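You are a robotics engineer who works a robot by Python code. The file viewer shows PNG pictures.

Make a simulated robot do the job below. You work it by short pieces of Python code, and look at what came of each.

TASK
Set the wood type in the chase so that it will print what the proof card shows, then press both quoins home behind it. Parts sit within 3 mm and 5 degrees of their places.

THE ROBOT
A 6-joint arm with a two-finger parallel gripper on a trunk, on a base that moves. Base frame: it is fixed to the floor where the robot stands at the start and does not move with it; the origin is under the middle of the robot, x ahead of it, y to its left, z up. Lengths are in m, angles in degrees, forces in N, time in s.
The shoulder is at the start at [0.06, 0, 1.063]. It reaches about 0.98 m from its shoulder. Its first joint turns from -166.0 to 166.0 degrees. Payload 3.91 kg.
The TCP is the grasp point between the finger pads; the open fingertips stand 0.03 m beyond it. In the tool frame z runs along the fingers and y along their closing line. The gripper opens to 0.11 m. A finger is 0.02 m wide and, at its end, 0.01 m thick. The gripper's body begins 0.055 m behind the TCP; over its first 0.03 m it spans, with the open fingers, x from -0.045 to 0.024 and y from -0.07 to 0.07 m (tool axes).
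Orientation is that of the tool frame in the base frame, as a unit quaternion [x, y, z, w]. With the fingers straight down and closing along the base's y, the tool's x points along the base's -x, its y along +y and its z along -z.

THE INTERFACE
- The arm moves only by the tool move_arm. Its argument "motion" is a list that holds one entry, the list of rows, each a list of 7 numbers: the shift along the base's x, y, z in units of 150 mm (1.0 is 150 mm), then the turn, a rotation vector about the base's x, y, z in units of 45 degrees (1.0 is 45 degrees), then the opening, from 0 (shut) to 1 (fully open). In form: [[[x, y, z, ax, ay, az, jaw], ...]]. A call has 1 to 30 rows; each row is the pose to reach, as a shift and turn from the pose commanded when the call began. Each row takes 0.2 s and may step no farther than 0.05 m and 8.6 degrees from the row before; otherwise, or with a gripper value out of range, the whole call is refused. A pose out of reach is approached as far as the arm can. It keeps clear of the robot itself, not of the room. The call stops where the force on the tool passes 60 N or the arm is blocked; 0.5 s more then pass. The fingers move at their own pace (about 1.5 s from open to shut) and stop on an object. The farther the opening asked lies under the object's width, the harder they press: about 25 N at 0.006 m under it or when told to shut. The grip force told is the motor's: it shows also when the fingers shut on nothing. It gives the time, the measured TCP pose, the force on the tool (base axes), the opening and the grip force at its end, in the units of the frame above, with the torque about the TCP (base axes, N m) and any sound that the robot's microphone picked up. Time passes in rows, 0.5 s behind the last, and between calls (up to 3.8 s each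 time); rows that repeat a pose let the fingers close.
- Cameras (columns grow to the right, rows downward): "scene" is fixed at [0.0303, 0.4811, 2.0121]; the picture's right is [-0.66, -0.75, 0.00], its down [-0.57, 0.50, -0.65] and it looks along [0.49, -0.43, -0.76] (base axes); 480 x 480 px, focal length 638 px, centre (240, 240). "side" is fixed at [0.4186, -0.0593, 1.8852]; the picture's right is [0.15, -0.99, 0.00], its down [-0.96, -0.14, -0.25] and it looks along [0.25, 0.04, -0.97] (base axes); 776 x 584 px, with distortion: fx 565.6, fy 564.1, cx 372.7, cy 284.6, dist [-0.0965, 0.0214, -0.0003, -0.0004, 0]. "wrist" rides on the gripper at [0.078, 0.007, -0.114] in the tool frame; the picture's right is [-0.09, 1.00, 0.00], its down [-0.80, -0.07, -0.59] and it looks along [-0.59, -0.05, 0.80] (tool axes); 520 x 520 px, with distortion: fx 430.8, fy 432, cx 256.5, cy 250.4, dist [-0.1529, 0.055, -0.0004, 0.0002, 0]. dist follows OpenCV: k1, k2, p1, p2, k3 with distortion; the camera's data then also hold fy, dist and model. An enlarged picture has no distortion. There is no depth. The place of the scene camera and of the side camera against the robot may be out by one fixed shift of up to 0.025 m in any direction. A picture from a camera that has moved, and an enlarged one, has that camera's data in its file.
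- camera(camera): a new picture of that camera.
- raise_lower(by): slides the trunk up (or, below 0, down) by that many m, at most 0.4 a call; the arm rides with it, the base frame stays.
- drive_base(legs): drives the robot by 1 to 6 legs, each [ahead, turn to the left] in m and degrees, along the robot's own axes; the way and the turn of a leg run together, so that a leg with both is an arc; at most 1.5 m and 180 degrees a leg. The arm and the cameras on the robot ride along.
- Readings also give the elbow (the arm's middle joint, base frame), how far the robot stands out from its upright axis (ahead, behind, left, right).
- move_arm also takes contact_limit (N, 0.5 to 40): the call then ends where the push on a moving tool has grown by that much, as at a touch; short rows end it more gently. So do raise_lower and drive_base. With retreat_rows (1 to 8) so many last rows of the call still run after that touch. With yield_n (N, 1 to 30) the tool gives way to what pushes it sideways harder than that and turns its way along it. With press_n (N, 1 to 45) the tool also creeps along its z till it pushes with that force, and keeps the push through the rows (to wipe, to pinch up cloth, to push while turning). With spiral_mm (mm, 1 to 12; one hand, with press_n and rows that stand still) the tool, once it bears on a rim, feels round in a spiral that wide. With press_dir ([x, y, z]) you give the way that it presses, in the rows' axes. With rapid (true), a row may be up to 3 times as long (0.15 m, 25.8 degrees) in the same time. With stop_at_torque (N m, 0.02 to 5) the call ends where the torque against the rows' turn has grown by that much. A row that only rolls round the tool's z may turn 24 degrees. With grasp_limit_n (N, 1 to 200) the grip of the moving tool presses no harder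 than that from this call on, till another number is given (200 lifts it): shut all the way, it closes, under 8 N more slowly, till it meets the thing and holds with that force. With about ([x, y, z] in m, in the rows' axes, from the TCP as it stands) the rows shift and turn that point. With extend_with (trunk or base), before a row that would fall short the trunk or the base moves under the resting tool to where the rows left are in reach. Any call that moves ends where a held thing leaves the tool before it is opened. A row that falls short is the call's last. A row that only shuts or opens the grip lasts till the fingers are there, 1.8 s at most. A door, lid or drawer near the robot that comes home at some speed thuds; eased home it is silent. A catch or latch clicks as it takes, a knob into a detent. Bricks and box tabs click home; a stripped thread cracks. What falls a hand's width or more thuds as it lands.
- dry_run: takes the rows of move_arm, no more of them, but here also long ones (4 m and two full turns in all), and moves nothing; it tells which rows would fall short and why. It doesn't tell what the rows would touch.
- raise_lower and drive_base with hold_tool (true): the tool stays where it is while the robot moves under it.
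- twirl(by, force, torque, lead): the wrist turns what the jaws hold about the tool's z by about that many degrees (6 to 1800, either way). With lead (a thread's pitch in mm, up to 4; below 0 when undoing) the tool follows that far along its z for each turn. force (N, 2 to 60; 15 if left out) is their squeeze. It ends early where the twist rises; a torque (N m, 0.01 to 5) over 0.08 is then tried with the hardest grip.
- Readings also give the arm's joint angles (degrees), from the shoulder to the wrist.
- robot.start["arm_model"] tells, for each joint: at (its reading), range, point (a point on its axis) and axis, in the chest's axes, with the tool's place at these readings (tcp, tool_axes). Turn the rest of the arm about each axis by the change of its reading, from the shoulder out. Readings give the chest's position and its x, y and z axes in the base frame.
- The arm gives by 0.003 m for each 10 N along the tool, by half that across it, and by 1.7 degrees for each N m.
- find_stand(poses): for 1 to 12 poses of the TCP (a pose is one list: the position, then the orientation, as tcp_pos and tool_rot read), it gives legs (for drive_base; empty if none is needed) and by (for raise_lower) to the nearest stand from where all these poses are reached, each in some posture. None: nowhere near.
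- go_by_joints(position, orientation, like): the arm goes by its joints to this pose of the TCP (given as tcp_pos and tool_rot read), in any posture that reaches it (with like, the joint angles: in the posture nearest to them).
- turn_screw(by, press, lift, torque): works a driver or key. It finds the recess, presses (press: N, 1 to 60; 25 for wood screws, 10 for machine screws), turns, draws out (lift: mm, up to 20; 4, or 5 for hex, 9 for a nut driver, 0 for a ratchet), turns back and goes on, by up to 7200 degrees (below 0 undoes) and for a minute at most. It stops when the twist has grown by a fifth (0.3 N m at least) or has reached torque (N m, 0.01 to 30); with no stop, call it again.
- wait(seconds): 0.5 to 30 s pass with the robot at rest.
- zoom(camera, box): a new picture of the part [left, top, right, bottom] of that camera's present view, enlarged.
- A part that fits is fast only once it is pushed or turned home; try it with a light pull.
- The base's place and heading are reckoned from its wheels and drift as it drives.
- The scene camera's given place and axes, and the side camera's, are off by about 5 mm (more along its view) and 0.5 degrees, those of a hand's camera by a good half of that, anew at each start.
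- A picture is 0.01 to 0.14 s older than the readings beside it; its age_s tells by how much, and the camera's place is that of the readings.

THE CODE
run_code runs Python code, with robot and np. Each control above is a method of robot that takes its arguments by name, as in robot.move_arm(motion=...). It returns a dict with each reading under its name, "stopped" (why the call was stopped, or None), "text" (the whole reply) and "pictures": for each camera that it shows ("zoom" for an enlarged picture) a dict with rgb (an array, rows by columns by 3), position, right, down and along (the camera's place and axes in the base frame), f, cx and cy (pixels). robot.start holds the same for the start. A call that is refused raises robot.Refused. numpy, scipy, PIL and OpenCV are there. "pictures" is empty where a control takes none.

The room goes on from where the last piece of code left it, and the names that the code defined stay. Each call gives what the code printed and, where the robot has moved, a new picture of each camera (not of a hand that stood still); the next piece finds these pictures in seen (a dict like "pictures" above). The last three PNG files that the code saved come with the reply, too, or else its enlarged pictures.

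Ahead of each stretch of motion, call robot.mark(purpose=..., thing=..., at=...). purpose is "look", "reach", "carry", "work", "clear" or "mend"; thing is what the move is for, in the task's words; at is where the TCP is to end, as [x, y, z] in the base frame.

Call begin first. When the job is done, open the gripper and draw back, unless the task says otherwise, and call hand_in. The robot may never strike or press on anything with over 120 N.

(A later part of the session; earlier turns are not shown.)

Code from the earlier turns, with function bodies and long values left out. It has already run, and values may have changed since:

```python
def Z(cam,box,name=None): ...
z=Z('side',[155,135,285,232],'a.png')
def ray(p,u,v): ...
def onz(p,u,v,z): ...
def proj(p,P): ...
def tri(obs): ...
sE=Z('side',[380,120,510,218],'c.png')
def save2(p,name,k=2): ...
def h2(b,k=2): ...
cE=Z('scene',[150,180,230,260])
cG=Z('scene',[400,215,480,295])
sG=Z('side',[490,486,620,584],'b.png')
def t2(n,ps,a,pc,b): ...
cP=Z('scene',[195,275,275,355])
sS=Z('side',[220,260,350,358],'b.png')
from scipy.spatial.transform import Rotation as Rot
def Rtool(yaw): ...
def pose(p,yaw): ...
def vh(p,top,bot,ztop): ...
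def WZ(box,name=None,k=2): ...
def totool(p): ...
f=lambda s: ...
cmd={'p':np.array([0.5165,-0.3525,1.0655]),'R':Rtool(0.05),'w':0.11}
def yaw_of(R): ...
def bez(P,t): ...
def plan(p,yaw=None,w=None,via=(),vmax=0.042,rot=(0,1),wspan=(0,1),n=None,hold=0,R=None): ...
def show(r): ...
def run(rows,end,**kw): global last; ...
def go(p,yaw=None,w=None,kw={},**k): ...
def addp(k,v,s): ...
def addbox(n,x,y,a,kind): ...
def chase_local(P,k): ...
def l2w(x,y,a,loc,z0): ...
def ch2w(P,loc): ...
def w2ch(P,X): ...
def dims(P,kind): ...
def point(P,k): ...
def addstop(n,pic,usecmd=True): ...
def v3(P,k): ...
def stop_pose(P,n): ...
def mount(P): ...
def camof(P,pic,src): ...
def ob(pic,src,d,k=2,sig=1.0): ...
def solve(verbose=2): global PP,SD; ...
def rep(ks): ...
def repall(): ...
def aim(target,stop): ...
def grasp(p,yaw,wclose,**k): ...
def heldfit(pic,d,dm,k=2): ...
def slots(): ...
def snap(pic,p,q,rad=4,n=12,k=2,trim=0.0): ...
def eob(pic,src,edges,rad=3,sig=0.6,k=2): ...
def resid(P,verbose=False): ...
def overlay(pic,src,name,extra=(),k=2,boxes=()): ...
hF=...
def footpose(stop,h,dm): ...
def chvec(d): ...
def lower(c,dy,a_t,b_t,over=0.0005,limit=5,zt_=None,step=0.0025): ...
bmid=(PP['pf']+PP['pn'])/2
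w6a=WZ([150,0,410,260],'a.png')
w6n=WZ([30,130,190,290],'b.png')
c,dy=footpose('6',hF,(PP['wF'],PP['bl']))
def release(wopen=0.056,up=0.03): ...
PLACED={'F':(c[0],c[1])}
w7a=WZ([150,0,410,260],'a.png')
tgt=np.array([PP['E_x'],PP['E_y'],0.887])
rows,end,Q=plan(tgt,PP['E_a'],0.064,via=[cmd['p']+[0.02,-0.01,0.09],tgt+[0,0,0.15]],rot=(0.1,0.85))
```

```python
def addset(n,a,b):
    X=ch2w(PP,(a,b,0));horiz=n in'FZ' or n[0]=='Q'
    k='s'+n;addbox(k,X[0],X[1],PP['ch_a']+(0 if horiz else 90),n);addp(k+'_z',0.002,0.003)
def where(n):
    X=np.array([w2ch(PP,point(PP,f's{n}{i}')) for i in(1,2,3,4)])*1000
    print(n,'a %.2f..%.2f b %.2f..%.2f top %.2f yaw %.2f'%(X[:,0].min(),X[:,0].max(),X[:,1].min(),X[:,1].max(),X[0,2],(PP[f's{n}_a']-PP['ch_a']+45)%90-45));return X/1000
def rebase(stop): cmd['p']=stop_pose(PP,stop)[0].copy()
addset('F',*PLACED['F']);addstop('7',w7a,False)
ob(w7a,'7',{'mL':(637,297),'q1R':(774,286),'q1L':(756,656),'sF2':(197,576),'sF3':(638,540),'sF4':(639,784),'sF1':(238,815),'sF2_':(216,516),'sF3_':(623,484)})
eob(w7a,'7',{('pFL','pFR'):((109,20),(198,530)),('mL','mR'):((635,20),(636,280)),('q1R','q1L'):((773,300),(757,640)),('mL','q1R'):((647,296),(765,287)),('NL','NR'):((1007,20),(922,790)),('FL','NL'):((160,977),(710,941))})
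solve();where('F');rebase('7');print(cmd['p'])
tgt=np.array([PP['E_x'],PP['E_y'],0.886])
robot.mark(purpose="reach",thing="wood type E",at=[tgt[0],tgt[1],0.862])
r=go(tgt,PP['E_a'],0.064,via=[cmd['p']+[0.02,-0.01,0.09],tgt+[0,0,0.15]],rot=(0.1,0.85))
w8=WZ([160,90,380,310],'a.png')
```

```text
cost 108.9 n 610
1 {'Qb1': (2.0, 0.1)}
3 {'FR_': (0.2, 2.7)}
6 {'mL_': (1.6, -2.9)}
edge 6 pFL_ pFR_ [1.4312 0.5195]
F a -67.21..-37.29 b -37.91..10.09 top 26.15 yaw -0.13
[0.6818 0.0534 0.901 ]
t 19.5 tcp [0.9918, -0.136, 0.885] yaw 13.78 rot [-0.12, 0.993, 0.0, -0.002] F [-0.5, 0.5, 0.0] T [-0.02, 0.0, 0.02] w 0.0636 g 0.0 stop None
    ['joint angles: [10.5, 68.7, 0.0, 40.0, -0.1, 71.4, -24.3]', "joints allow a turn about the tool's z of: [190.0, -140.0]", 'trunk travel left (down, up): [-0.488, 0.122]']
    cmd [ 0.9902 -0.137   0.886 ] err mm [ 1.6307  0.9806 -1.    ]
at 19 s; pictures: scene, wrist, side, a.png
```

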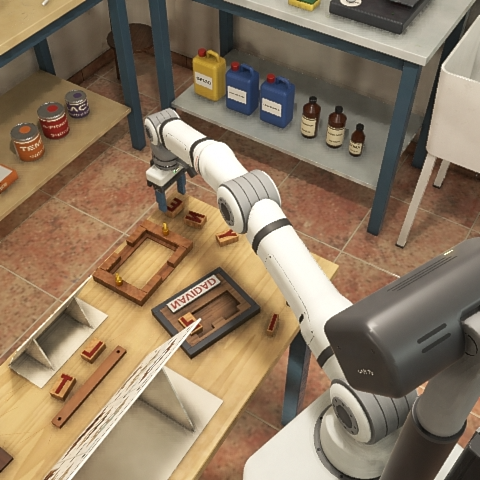

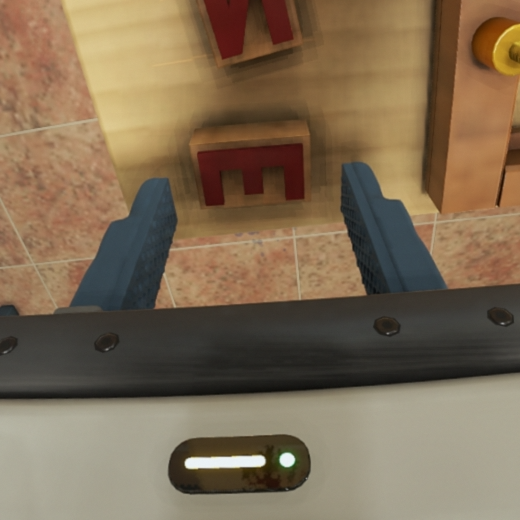

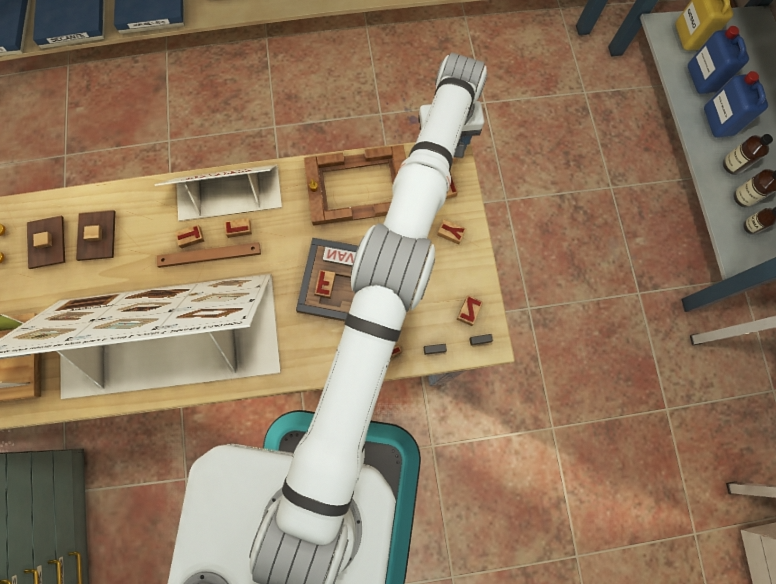

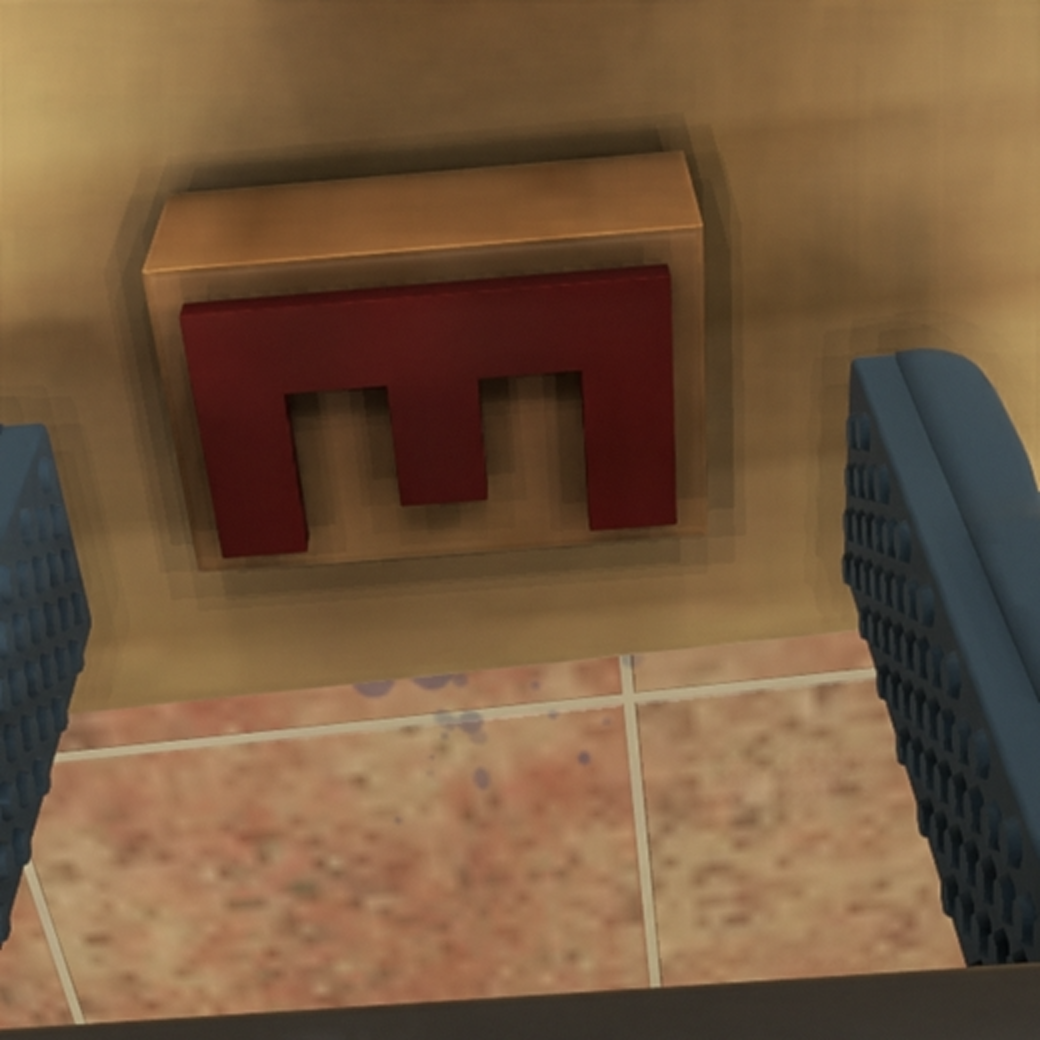

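```python
addstop('8',w8,False)
ob(w8,'8',{'E3':(143,272),'E4':(703,225),'E1':(707,535),'E2':(199,572),'E3_':(169,195),'E4_':(684,151)})
solve();rep(['wE','bl','bh','zt','E_x','E_y','E_a'])
h=heldfit(w8,{'A':(143,272),'B':(703,225),'C':(707,535),'D':(199,572),'A_':(169,195),'B_':(684,151)},(PP['wE'],PP['bl'],PP['bh']))
GH=0.0121
p,Rt=stop_pose(PP,'8');print('model foot in tool',Rt.inv().apply(np.array([PP['E_x'],PP['E_y'],PP['zt']])-p)*1000,yaw_of(Rt))
```

```text
cost 112.2 n 634
1 {'Qb1': (2.0, 0.1)}
3 {'FR_': (0.2, 2.7)}
6 {'mL_': (1.6, -2.9)}
edge 6 pFL_ pFR_ [1.4328 0.5208]
wE=29.84±0.20  bl=47.97±0.11  bh=18.46±0.17  zt=820.20±1.01  E_x=990.79±0.75  E_y=-137.18±0.58  E_a=13.75±0.17
held foot centre mm [ 0.0943 -1.5931 64.6283] rot [-0.1505 -0.3384  0.049 ] res 0.43
model foot in tool [ 0.0591 -1.6283 64.7781] 13.798692426941328
at 19 s; pictures: none, as the robot has not moved
```

```python
rebase('8')
tgt=np.array([PP['E_x'],PP['E_y'],PP['zt']+GH+0.03])
robot.mark(purpose="reach",thing="wood type E",at=tgt.tolist())
r=grasp(tgt,yaw_of(cmd['R'])+PP['E_a']-yaw_of(stop_pose(PP,'8')[1]),0.040)
w9=WZ([170,110,360,300],'a.png')
sK=Z('side',[160,150,290,248]);cK=Z('scene',[0,275,130,405]);save2(cK,'b.png')
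```

```text
t 21.2 tcp [0.9908, -0.1388, 0.8636] yaw 13.78 rot [-0.12, 0.993, 0.0, -0.002] F [0.3, -0.1, -0.8] T [0.02, 0.0, 0.0] w 0.0468 g 18.9 stop None
    ['mean force: [-0.16, -0.1, 0.01]', 'joint angles: [10.7, 70.2, 0.0, 40.3, -0.1, 69.7, -24.4]', "joints allow a turn about the tool's z of: [190.0, -140.0]", 'trunk travel left (down, up): [-0.488, 0.122]']
    cmd [ 0.9908 -0.1372  0.8623] err mm [ 0.0144 -1.6206  1.2981]
at 21 s; pictures: scene, wrist, side, a.png, b.png
```

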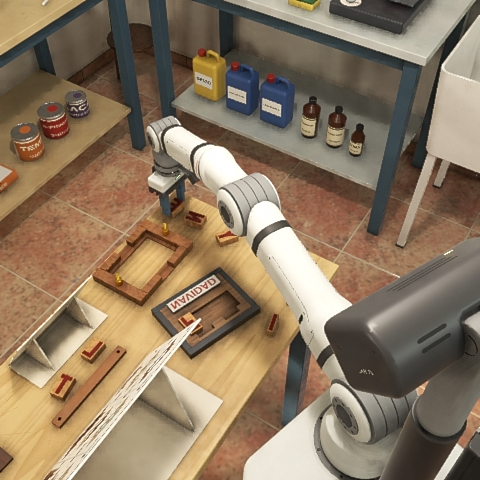

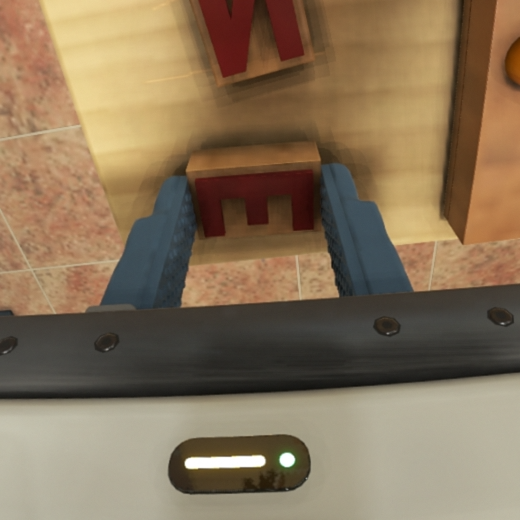

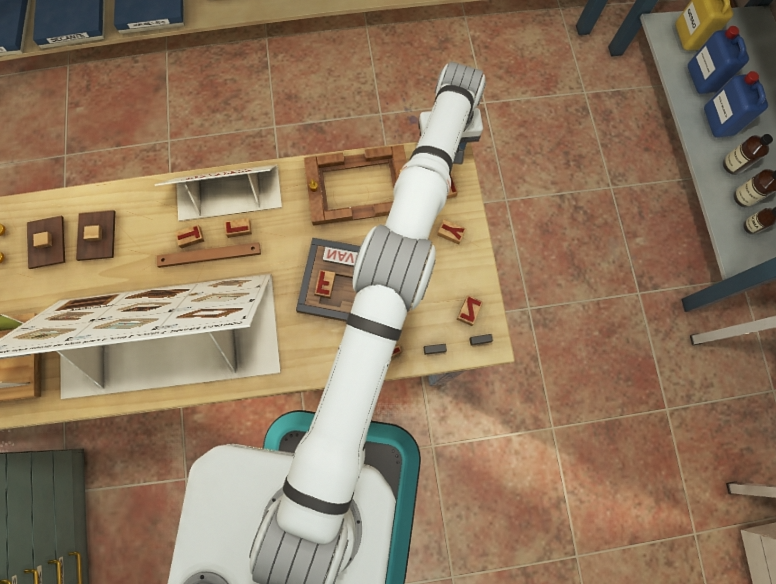

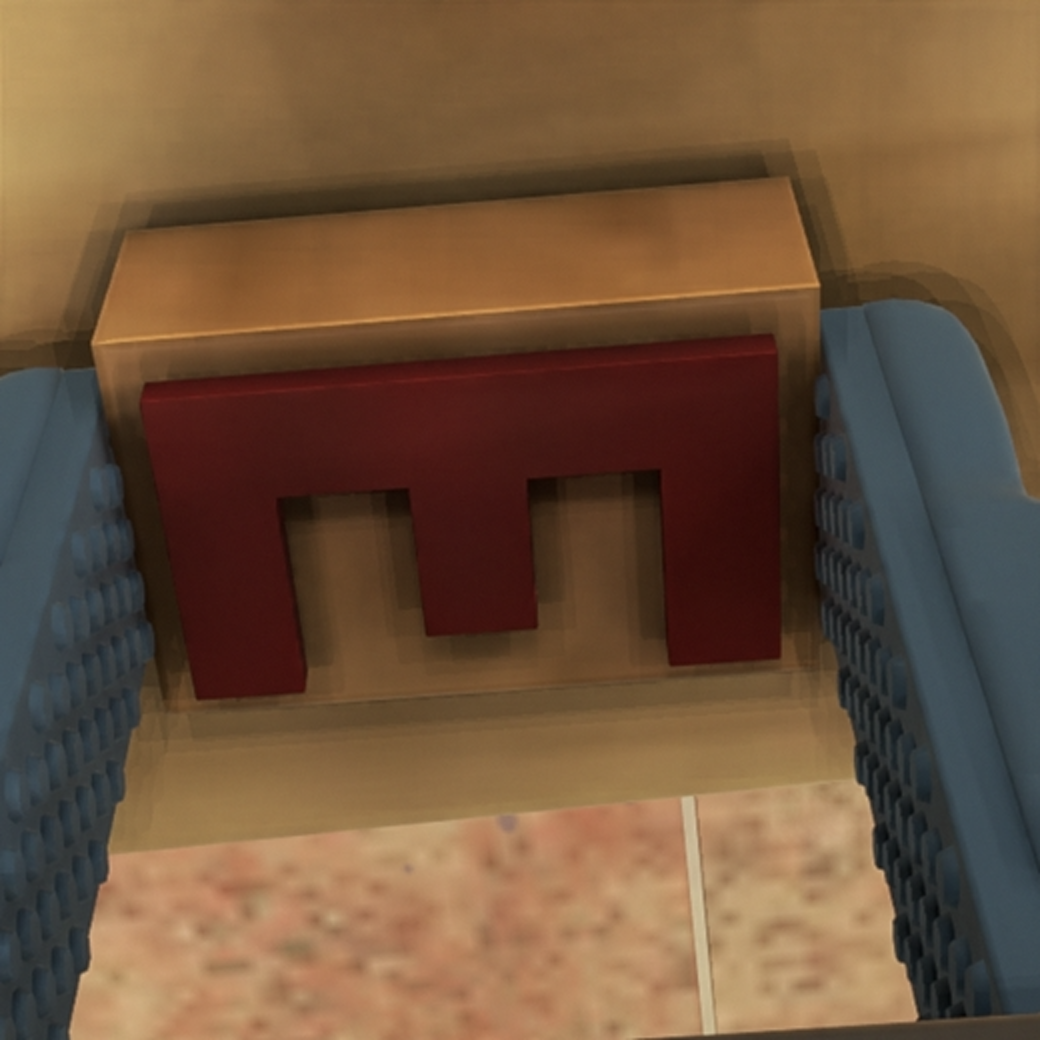

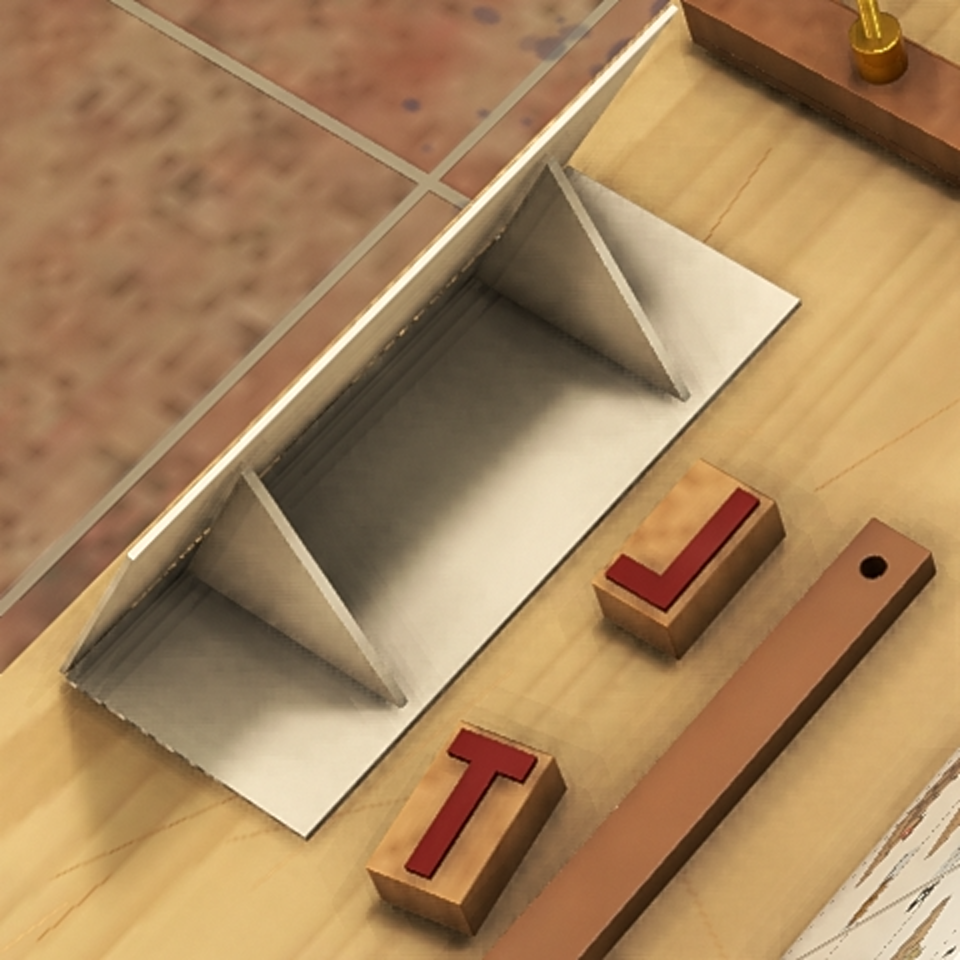

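```python
def tri2(a,b): return tri([(camof(PP,a[0],'side'),*a[1]),(camof(PP,b[0],'scene'),*b[1])])
print('card top R',tri2((z,(687,221)),(cK,h2((677,10)))),'card top L',tri2((z,(2,303)),(cK,h2((135,558)))))
print('sign top',tri2((sS,(180,385)),(cP,h2((62,519)))),'sign foot',onz(camof(PP,sS,'side'),308,83,0.823))
print('pin top',tri2((sE,(143,287)),(cE,h2((175,512)))))
X,rr=tri2((sG,(452,215)),(cG,h2((657,165))));print('hand box corner rel tcp',X-np.array(robot.start['tcp_pos']),rr)
X,rr=tri2((sG,(510,147)),(cG,h2((718,18))));print('hand box corner rel tcp',X-np.array(robot.start['tcp_pos']),rr)
hE=heldfit(w9,{'A':(93,345),'B':(819,285),'C':(819,669),'D':(167,715),'A_':(126,231),'B_':(789,177)},(PP['wE'],PP['bl'],PP['bh']))
print(slots())
hov=ch2w(PP,(slots()[0]['E']+0.002,bmid,PP['H']+0.007+GH+0.03))
rows,end,Q=plan(hov,PP['ch_a']-90,via=[cmd['p']+[0,0,0.15],hov+[0,0,0.10]],rot=(0.12,0.85),vmax=0.036)
print(len(rows),robot.dry_run(motion=[rows])['text']);print(np.c_[Q,[r_[5]*45 for r_ in rows]])
```

```text
card top R (array([0.8486, 0.1737, 0.952 ]), [0.0003, 0.0003]) card top L (array([0.7896, 0.3749, 0.9537]), [0.0001, 0.0001])
sign top (array([0.5466, 0.1207, 1.0839]), [0.0001, 0.0001]) sign foot [0.6906 0.163  0.823 ]
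pin top (array([ 0.9224, -0.0623,  0.8845]), [0.0001, 0.0001])
hand box corner rel tcp [0.0336 0.027  0.0806] [0.0067, 0.0067]
hand box corner rel tcp [0.0453 0.0143 0.0935] [0.0008, 0.0008]
held foot centre mm [-0.9872 -0.0568 42.8523] rot [-0.0031 -0.2357  0.0276] res 0.86
({'F': np.float64(-0.052241519586227546), 'E': np.float64(-0.021964771187905963), 'L': np.float64(0.0071996321725482934), 'I': np.float64(0.02822883008592989), 'Z': np.float64(0.05130594631170317)}, np.float64(0.00044191245313366284))
24 every row is in reach
[[   0.9908   -0.1372    0.8643   -0.    ]
 [   0.9905   -0.137     0.8703   -0.    ]
 [   0.9892   -0.1364    0.8803   -0.0133]
 [   0.9856   -0.1345    0.8938   -1.1572]
 [   0.978    -0.1306    0.9097   -4.1461]
 [   0.9649   -0.1239    0.9262   -8.98  ]
 [   0.9475   -0.115     0.9404  -15.6589]
 [   0.9281   -0.1051    0.9509  -23.6777]
 [   0.9077   -0.0947    0.9586  -31.7588]
 [   0.8867   -0.084     0.9639  -39.8399]
 [   0.8654   -0.0731    0.9672  -47.921 ]
 [   0.844    -0.0621    0.9687  -56.0021]
 [   0.8224   -0.0511    0.9685  -64.0833]
 [   0.801    -0.0401    0.9668  -72.1644]
 [   0.7797   -0.0292    0.9635  -80.2455]
 [   0.7587   -0.0185    0.9584  -88.3266]
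 [   0.7381   -0.008     0.9513  -95.5218]
 [   0.7184    0.0021    0.9417 -100.8723]
 [   0.7017    0.0106    0.9299 -104.3778]
 [   0.6901    0.0166    0.9173 -106.0383]
 [   0.6835    0.0199    0.9054 -106.1859]
 [   0.6808    0.0213    0.8958 -106.1859]
 [   0.6801    0.0216    0.8898 -106.1859]
 [   0.6801    0.0217    0.8878 -106.1859]]
at 21 s; pictures: scene, wrist, side
```

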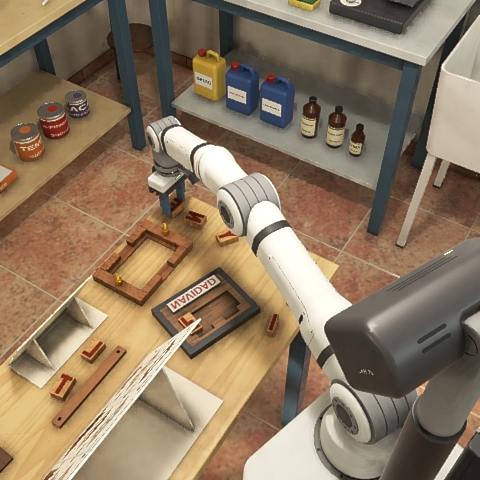

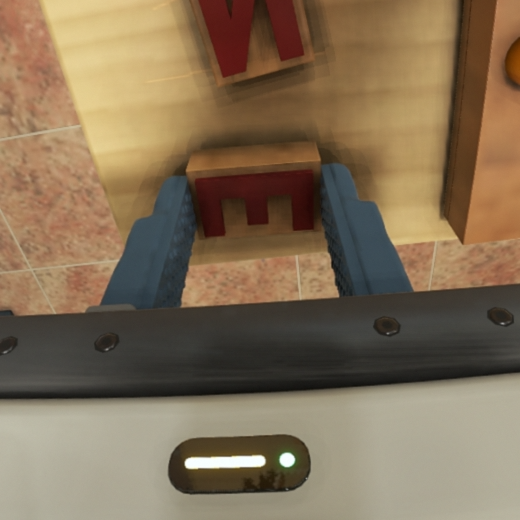

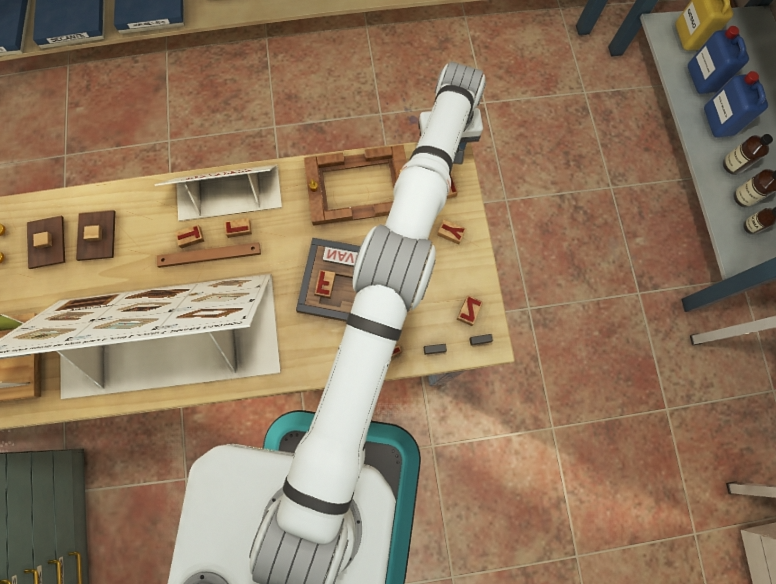

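```python
hov=ch2w(PP,(slots()[0]['E']+0.001,bmid,PP['H']+0.007+GH+0.03))
robot.mark(purpose="carry",thing="wood type E",at=(hov-[0,0,0.018]).tolist())
r=go(hov,PP['ch_a']-90,via=[cmd['p']+[0,0,0.15],hov+[0,0,0.10]],rot=(0.08,0.9),vmax=0.036)
w10a=WZ([100,0,400,300],'a.png');w10E=WZ([170,110,360,300],'b.png');w10n=WZ([280,0,520,240],'c.png')
```

```text
t 25.7 tcp [0.6799, 0.0223, 0.8889] yaw -91.94 rot [0.719, 0.695, -0.001, -0.001] F [-0.1, -0.5, -0.1] T [-0.02, 0.01, -0.01] w 0.047 g 24.8 stop None
    ['joint angles: [-2.8, 27.3, 0.0, 124.4, 0.0, 28.5, 94.9]', "joints allow a turn about the tool's z of: [70.0, -260.0]", 'trunk travel left (down, up): [-0.488, 0.122]']
    cmd [0.6801 0.0227 0.8878] err mm [-0.2431 -0.3682  1.0976]
at 26 s; pictures: scene, wrist, side, a.png, b.png, c.png
```

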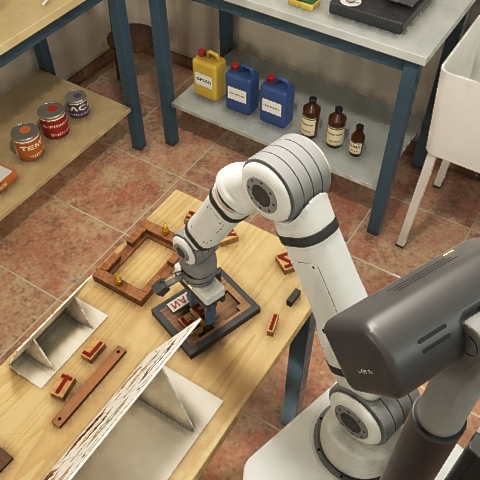

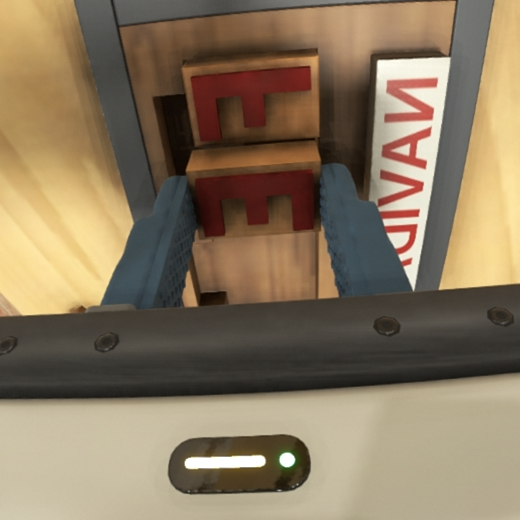

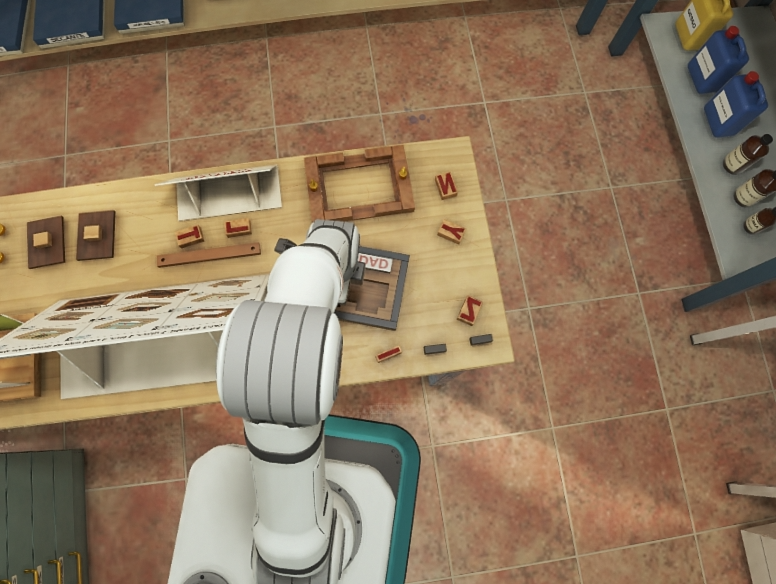

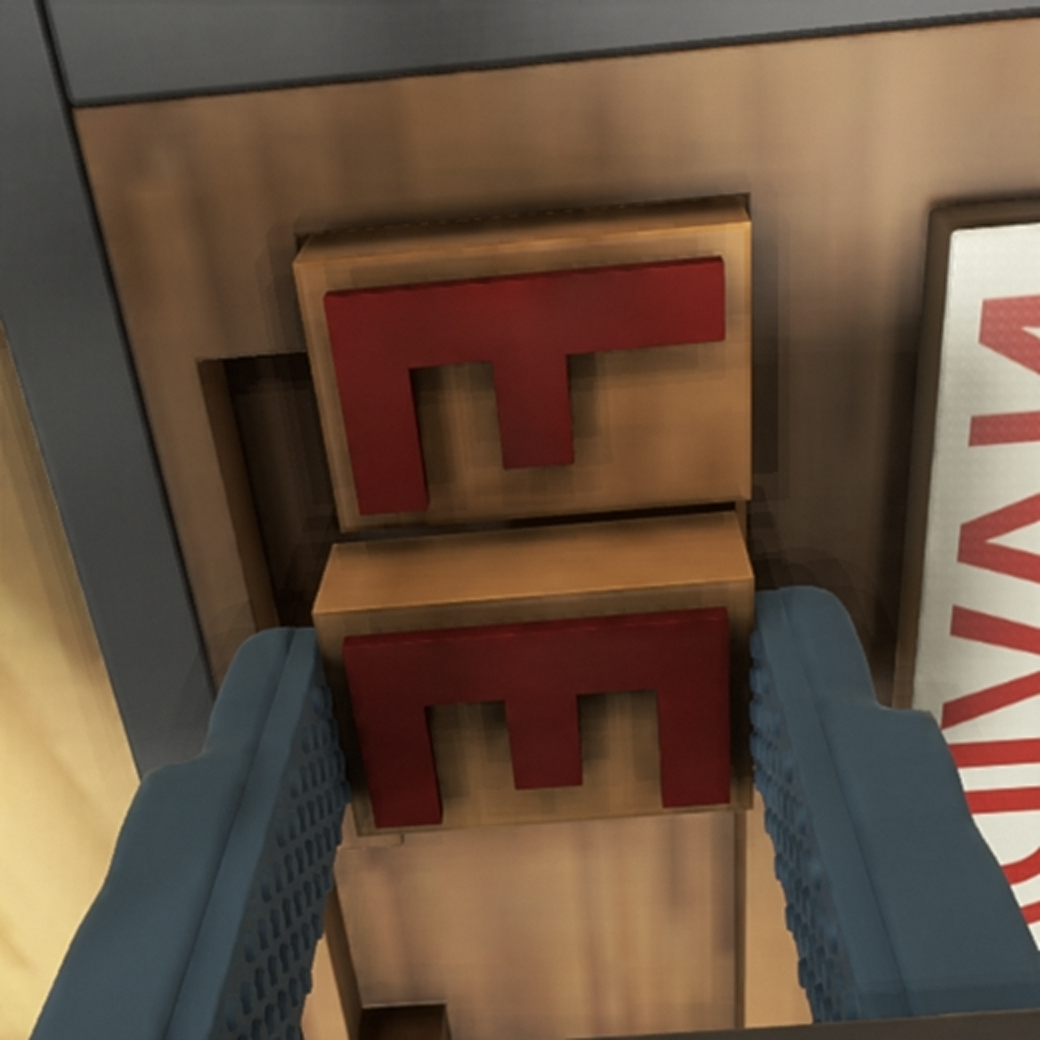

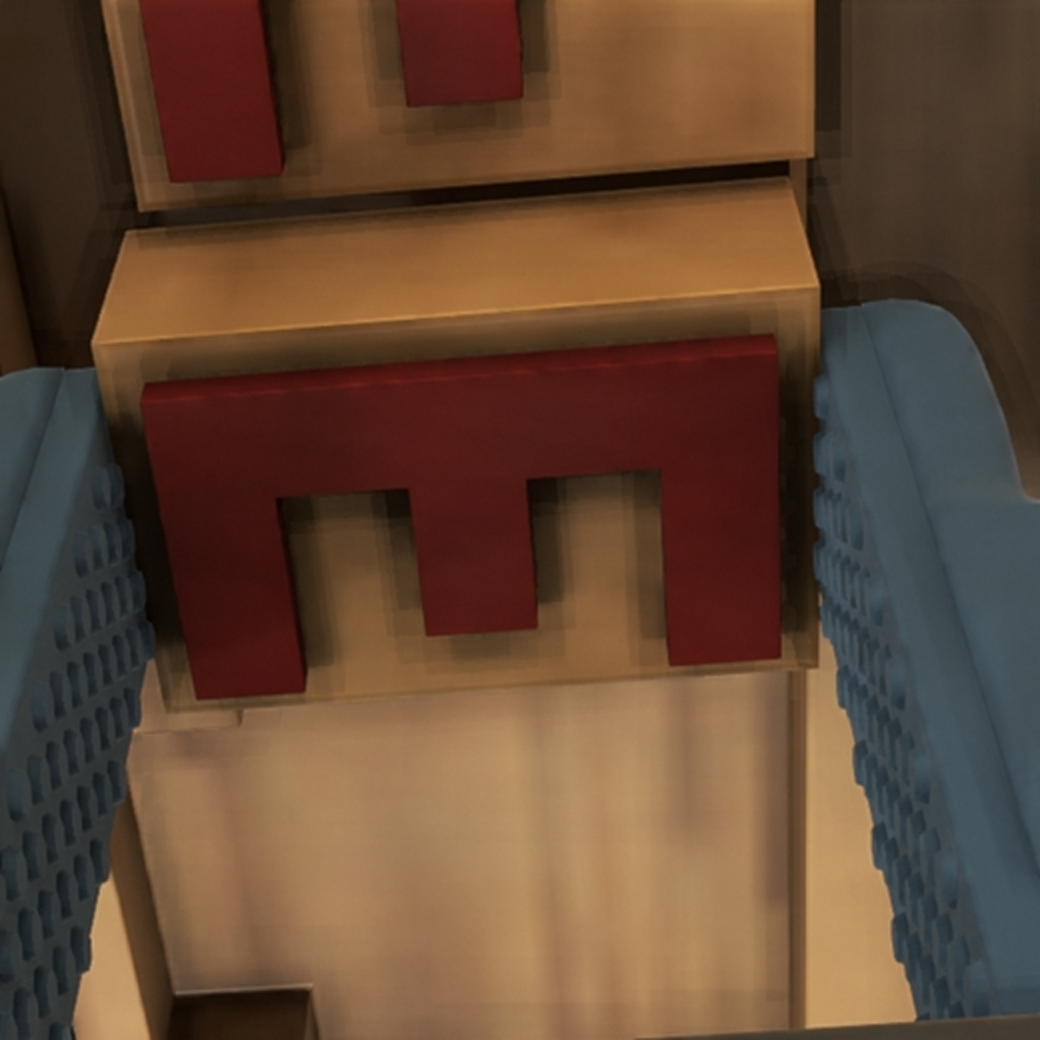

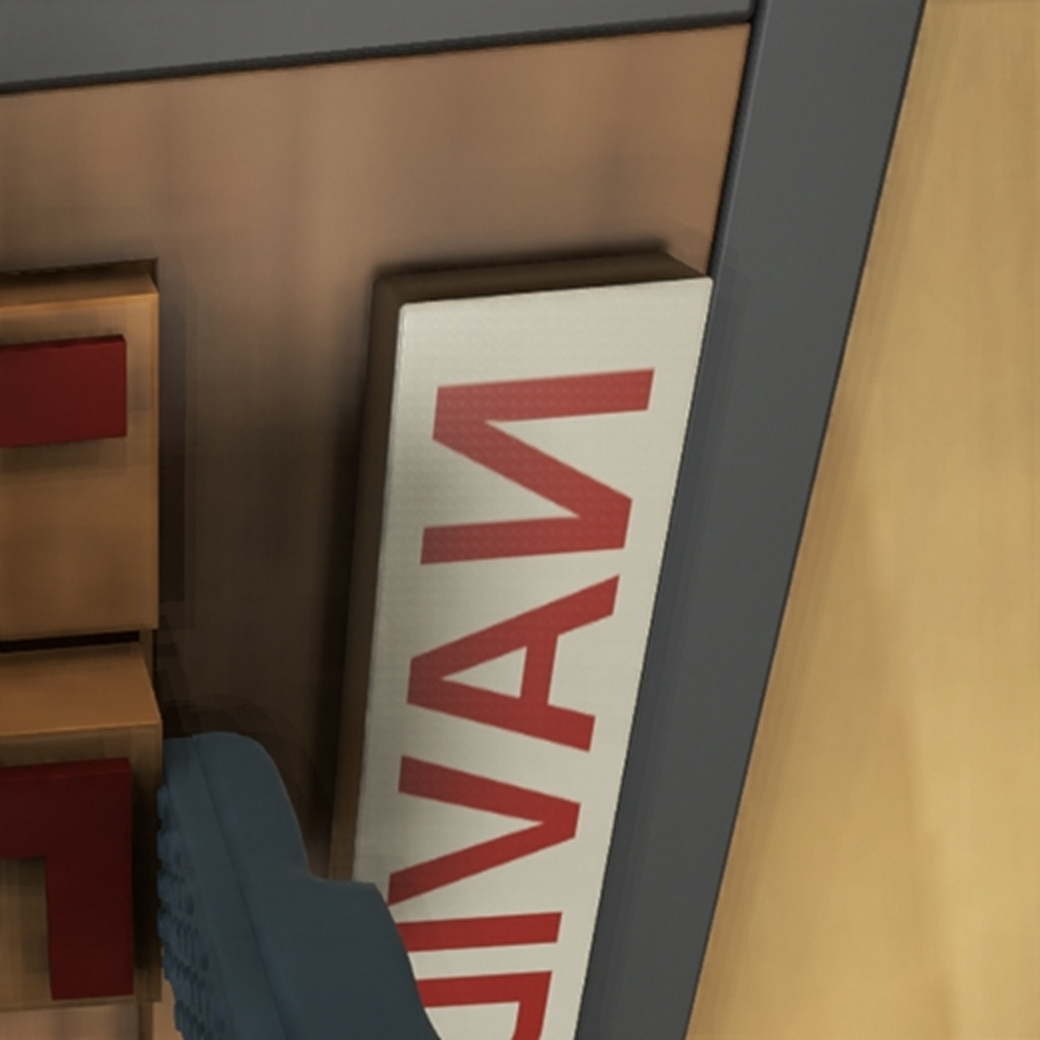

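```python
addstop('10',w10a,False)
ob(w10a,'10',{'sF4':(293,263),'sF1':(751,220),'sF2':(751,499),'sF3':(341,532),'pFL':(750,192),'q1L':(197,361),'nNL':(951,231)})
ob(w10E,'10',{'sF2':(814,157),'sF3':(139,211),'mR':(241,724),'q2Rt_':(313,986),'q2R_':(173,993)},sig=1.5)
ob(w10n,'10',{'nNL':(400,306),'nFL':(713,277),'pFL':(157,259)})
eob(w10n,'10',{('FL','FR'):((922,20),(692,1020)),('nFL','nFR'):((709,300),(578,1020))})
eob(w10E,'10',{('pFL','pFR'):((807,690),(806,1010)),('sF2','sF3'):((780,160),(300,198))})
eob(w10a,'10',{('NL','NR'):((5,335),(133,755)),('q1L','q1R'):((201,380),(254,620))})
solve();repall();Fx=where('F')
hE=heldfit(w10E,{'A':(93,345),'B':(819,285),'C':(819,668),'D':(167,714),'A_':(126,231),'B_':(789,177)},(PP['wE'],PP['bl'],PP['bh']))
c,dy=footpose('10',hE,(PP['wE'],PP['bl']));print(slots())
```

```text
cost 125.8 n 688
1 {'Qb1': (2.0, 0.1)}
3 {'FR_': (-0.0, 2.9)}
6 {'mL_': (1.6, -2.9)}
edge 5 pFL_ pFR_ [1.3021 0.6028]
edge 6 pFL_ pFR_ [1.5771 0.6821]
zt=820.06±0.71  ch_x=693.54±0.31  ch_y=1.26±0.34  ch_a=-2.33±0.07  L=191.09±0.34  W=147.28±0.27  H=18.46±0.21  pl=135.45±0.29  pf=10.57±0.06  pn=-38.63±0.09  qo=55.52±0.14  qi=14.48±0.09  qb=-52.64±0.11  pd=12.58±0.23  nl=129.45±0.26  nf=55.78±0.14  nn=30.08±0.13  nh=11.22±0.19  bl=47.94±0.10  bh=18.46±0.17  ql=39.57±0.14  qw=13.78±0.13  qh=20.00±0.27  fhw=9.58±0.10  fe=0.50±0.22
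wF=29.84±0.10  wE=29.84±0.19  wL=27.61±0.24  wI=13.58±0.21  wZ=31.71±0.20
mount_t0=1.15±0.36  mount_t1=0.25±0.24  mount_t2=-0.97±0.59  mount_r0=0.22±0.07  mount_r1=-0.02±0.07  mount_r2=0.03±0.06  shift_t0=9.00±4.81  shift_t1=-10.53±4.57  shift_t2=-7.22±4.53  cb0=0.87±0.43  cb1=0.08±0.45  cb2=-1.00±0.44
F a -66.78..-36.89 b -37.90..10.07 top 27.04 yaw 0.06
held foot centre mm [-1.0315 -0.0854 43.0168] rot [-0.0021 -0.1536  0.0389] res 0.61
foot corners in chase mm
 [[-34.4632 -39.4046  24.8815]
 [-34.6721   8.5383  24.74  ]
 [ -4.8319   8.6685  24.7917]
 [ -4.623  -39.2744  24.9332]] 
 centre [-19.6475 -15.3681  24.8366] yaw off 0.25 | pocket a ±67.73 b -38.63..10.57 rim 18.46 floor 5.88
({'F': np.float64(-0.052327020746266724), 'E': np.float64(-0.022007195804241084), 'L': np.float64(0.0071967880923139655), 'I': np.float64(0.028268568443244334), 'Z': np.float64(0.051391605292956014)}, np.float64(0.00047996506342346906))
at 26 s; pictures: none, as the robot has not moved
```

```python
bmid=(PP['pf']+PP['pn'])/2
ZF=0.0082
aE=Fx[:,0].max()+0.0002+PP['wE']/2
r=lower(c,dy,aE,bmid,zt_=ZF,over=0.001)
w11a=WZ([100,0,400,300],'a.png');w11n=WZ([280,0,520,240],'b.png')
```

```text
lat mm [1.4262 2.0657 0.    ] dz 17.636594889443234 rows 9
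t 27.9 tcp [0.6808, 0.0243, 0.871] yaw -92.51 rot [0.722, 0.691, -0.001, -0.002] F [-0.6, -0.6, 0.1] T [-0.02, 0.03, 0.02] w 0.047 g 24.7 stop None
    ['joint angles: [-3.1, 29.6, 0.0, 124.2, 0.0, 26.4, 95.7]', "joints allow a turn about the tool's z of: [70.0, -270.0]", 'trunk travel left (down, up): [-0.488, 0.122]']
    cmd [0.6816 0.0247 0.8702] err mm [-0.7693 -0.4339  0.8342]
at 28 s; pictures: scene, wrist, side, a.png, b.png
```

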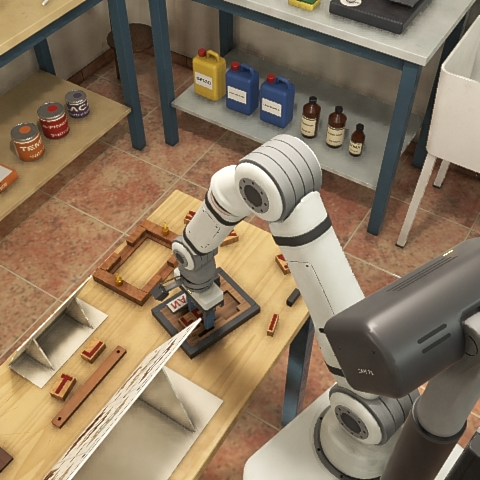

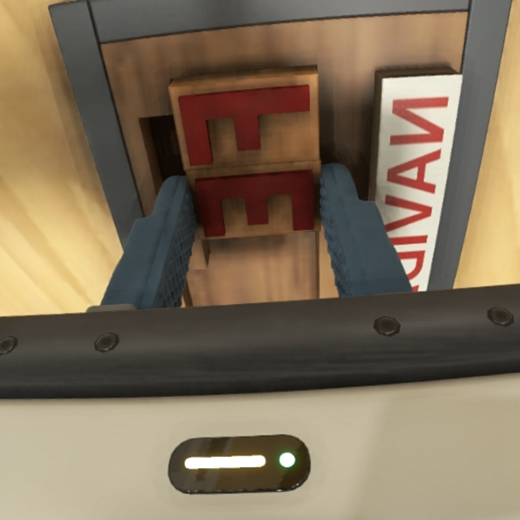

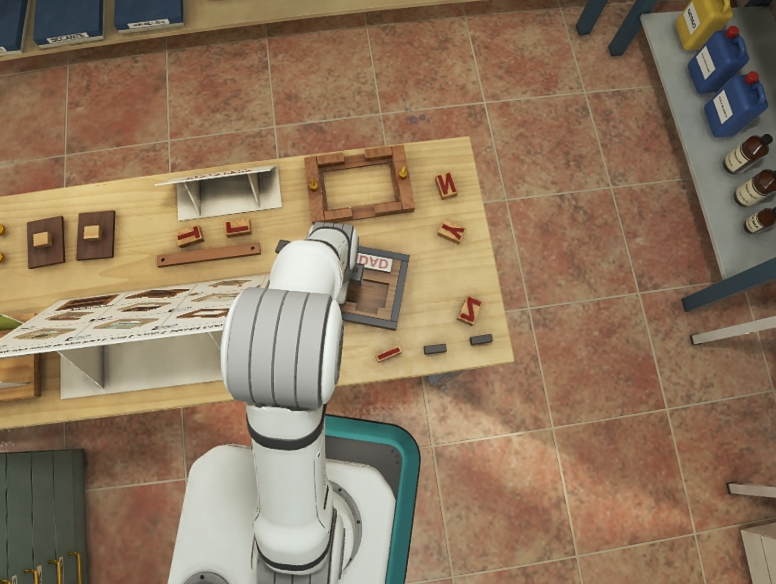

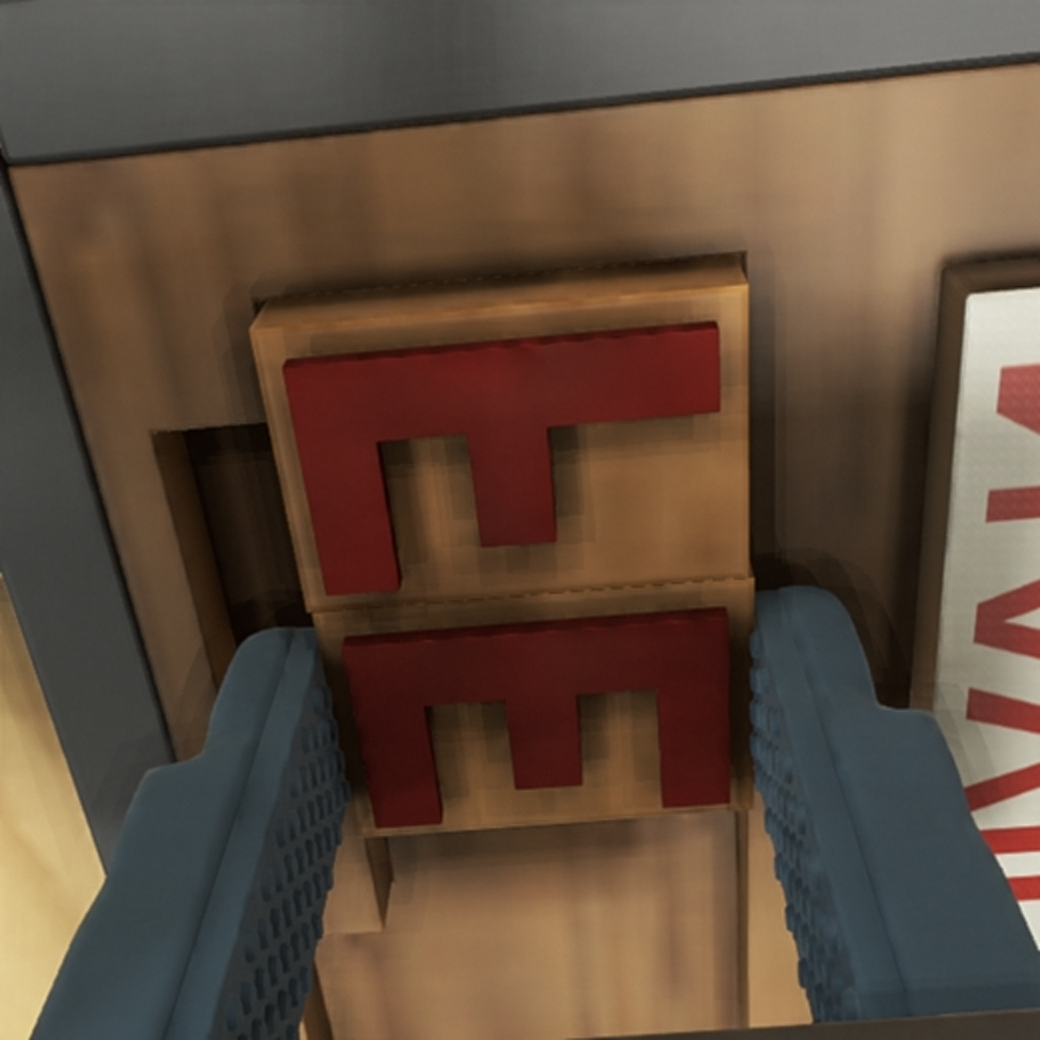

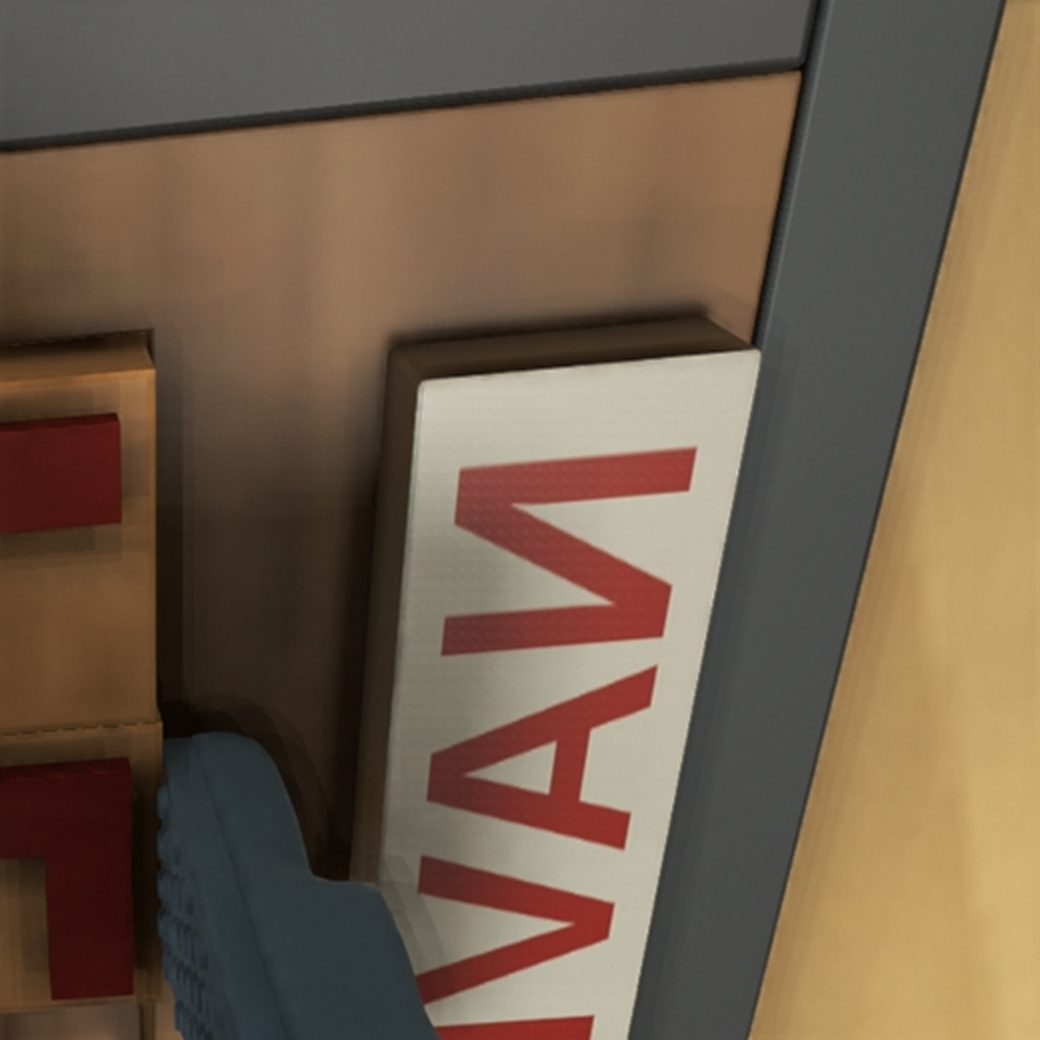

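```python
robot.mark(purpose="clear",thing="wood type E",at=(cmd['p']+[0,0,0.03]).tolist())
r=release()
w12a=WZ([100,0,400,300],'a.png');w12n=WZ([280,0,520,240],'b.png')
def boxpts(x,y,z,n=7): return np.array([[a,b,c] for a in np.linspace(*x,n) for b in np.linspace(*y,n) for c in np.linspace(*z,n)])
HAND=np.vstack([boxpts((-0.047,0.028),(-0.07,0.07),(-0.125,-0.055)),boxpts((-0.012,0.012),(-0.055,0.055),(-0.055,0.03)),boxpts((0.03,0.105),(-0.015,0.03),(-0.15,-0.098)),boxpts((-0.05,0.05),(-0.05,0.05),(-0.26,-0.125))])
def quad(a,b,c,n=40): a,b,c=map(np.array,(a,b,c));return np.array([a+(b-a)*s+(c-a)*t for s in np.linspace(0,1,n) for t in np.linspace(0,1,2*n)])
from scipy.spatial import cKDTree
tdir=np.array([-0.272,0.962,0])
SIGN=cKDTree(quad([0.6906,0.163,0.823],[0.5466,0.1207,1.0839],np.array([0.6906,0.163,0.823])+0.35*tdir,70))
cf=onz(camof(PP,z,'side'),731,190,0.823);print('card foot',cf)
CARD=cKDTree(quad([0.8486,0.1737,0.952],cf,[0.7896,0.3749,0.9537],60))
def clear(rows):
    out=[]
    for r_ in rows:
        X=(Rot.from_rotvec(np.radians(np.array(r_[3:6])*45))*cmd['R']).apply(HAND)+cmd['p']+np.array(r_[:3])*0.15
        out.append(list(cmd['p']+np.array(r_[:3])*0.15)+[r_[5]*45,SIGN.query(X)[0].min(),CARD.query(X)[0].min()])
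    print(np.array(out))
nL=np.array([np.cos(np.radians(PP['L_a'])),np.sin(np.radians(PP['L_a'])),0])
tgt=np.array([PP['L_x'],PP['L_y'],0.886])-0.004*nL
rows,end,Q=plan(tgt,PP['L_a'],0.064,via=[cmd['p']+[0.07,0.0,0.09],tgt+[-0.012,-0.012,0.11]],rot=(0.0,0.85))
print(robot.dry_run(motion=[rows])['text']);clear(rows)
```

```text
t 29.3 tcp [0.6797, 0.0246, 0.9024] yaw -92.51 rot [0.722, 0.691, -0.001, -0.001] F [-0.1, 0.2, -0.4] T [-0.01, 0.02, -0.01] w 0.0561 g 0.1 stop None
    ['joint angles: [-3.1, 25.7, 0.0, 124.0, 0.0, 30.5, 95.6]', "joints allow a turn about the tool's z of: [70.0, -260.0]", 'trunk travel left (down, up): [-0.488, 0.122]']
    cmd [0.6816 0.0247 0.9002] err mm [-1.8693 -0.1339  2.2342]
card foot [0.921  0.1949 0.823 ]
every row is in reach
[[  0.6827   0.0248   0.9016   0.921    0.0687   0.1481]
 [  0.6862   0.025    0.9061   3.6842   0.0694   0.1505]
 [  0.6919   0.0263   0.9134   8.2894   0.0705   0.1449]
 [  0.6997   0.0299   0.9233  14.7368   0.072    0.136 ]
 [  0.7091   0.0375   0.9351  22.7601   0.0738   0.1256]
 [  0.7188   0.0499   0.9466  30.9804   0.0766   0.116 ]
 [  0.7271   0.0653   0.9557  39.2008   0.0786   0.1072]
 [  0.7341   0.0826   0.9621  47.4211   0.08     0.0907]
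 [  0.7399   0.101    0.9662  55.6415   0.0813   0.0752]
 [  0.7448   0.12     0.968   63.8618   0.0822   0.0673]
 [  0.749    0.1392   0.9676  72.0821   0.083    0.0627]
 [  0.7526   0.1584   0.965   80.3025   0.0839   0.0596]
 [  0.7558   0.1772   0.96    88.5228   0.0849   0.0579]
 [  0.7586   0.1951   0.9524  96.3976   0.086    0.0567]
 [  0.7612   0.2116   0.9419 102.5686   0.0867   0.0477]
 [  0.7636   0.2255   0.9284 106.8976   0.0858   0.035 ]
 [  0.7656   0.2348   0.9145 109.3844   0.0825   0.0228]
 [  0.767    0.2398   0.9024 110.0499   0.0786   0.0125]
 [  0.7681   0.2421   0.8934 110.0499   0.0755   0.0104]
 [  0.7687   0.243    0.8879 110.0499   0.0735   0.0091]
 [  0.7689   0.2432   0.886  110.0499   0.0728   0.0086]]
at 29 s; pictures: scene, wrist, side, a.png, b.png
```

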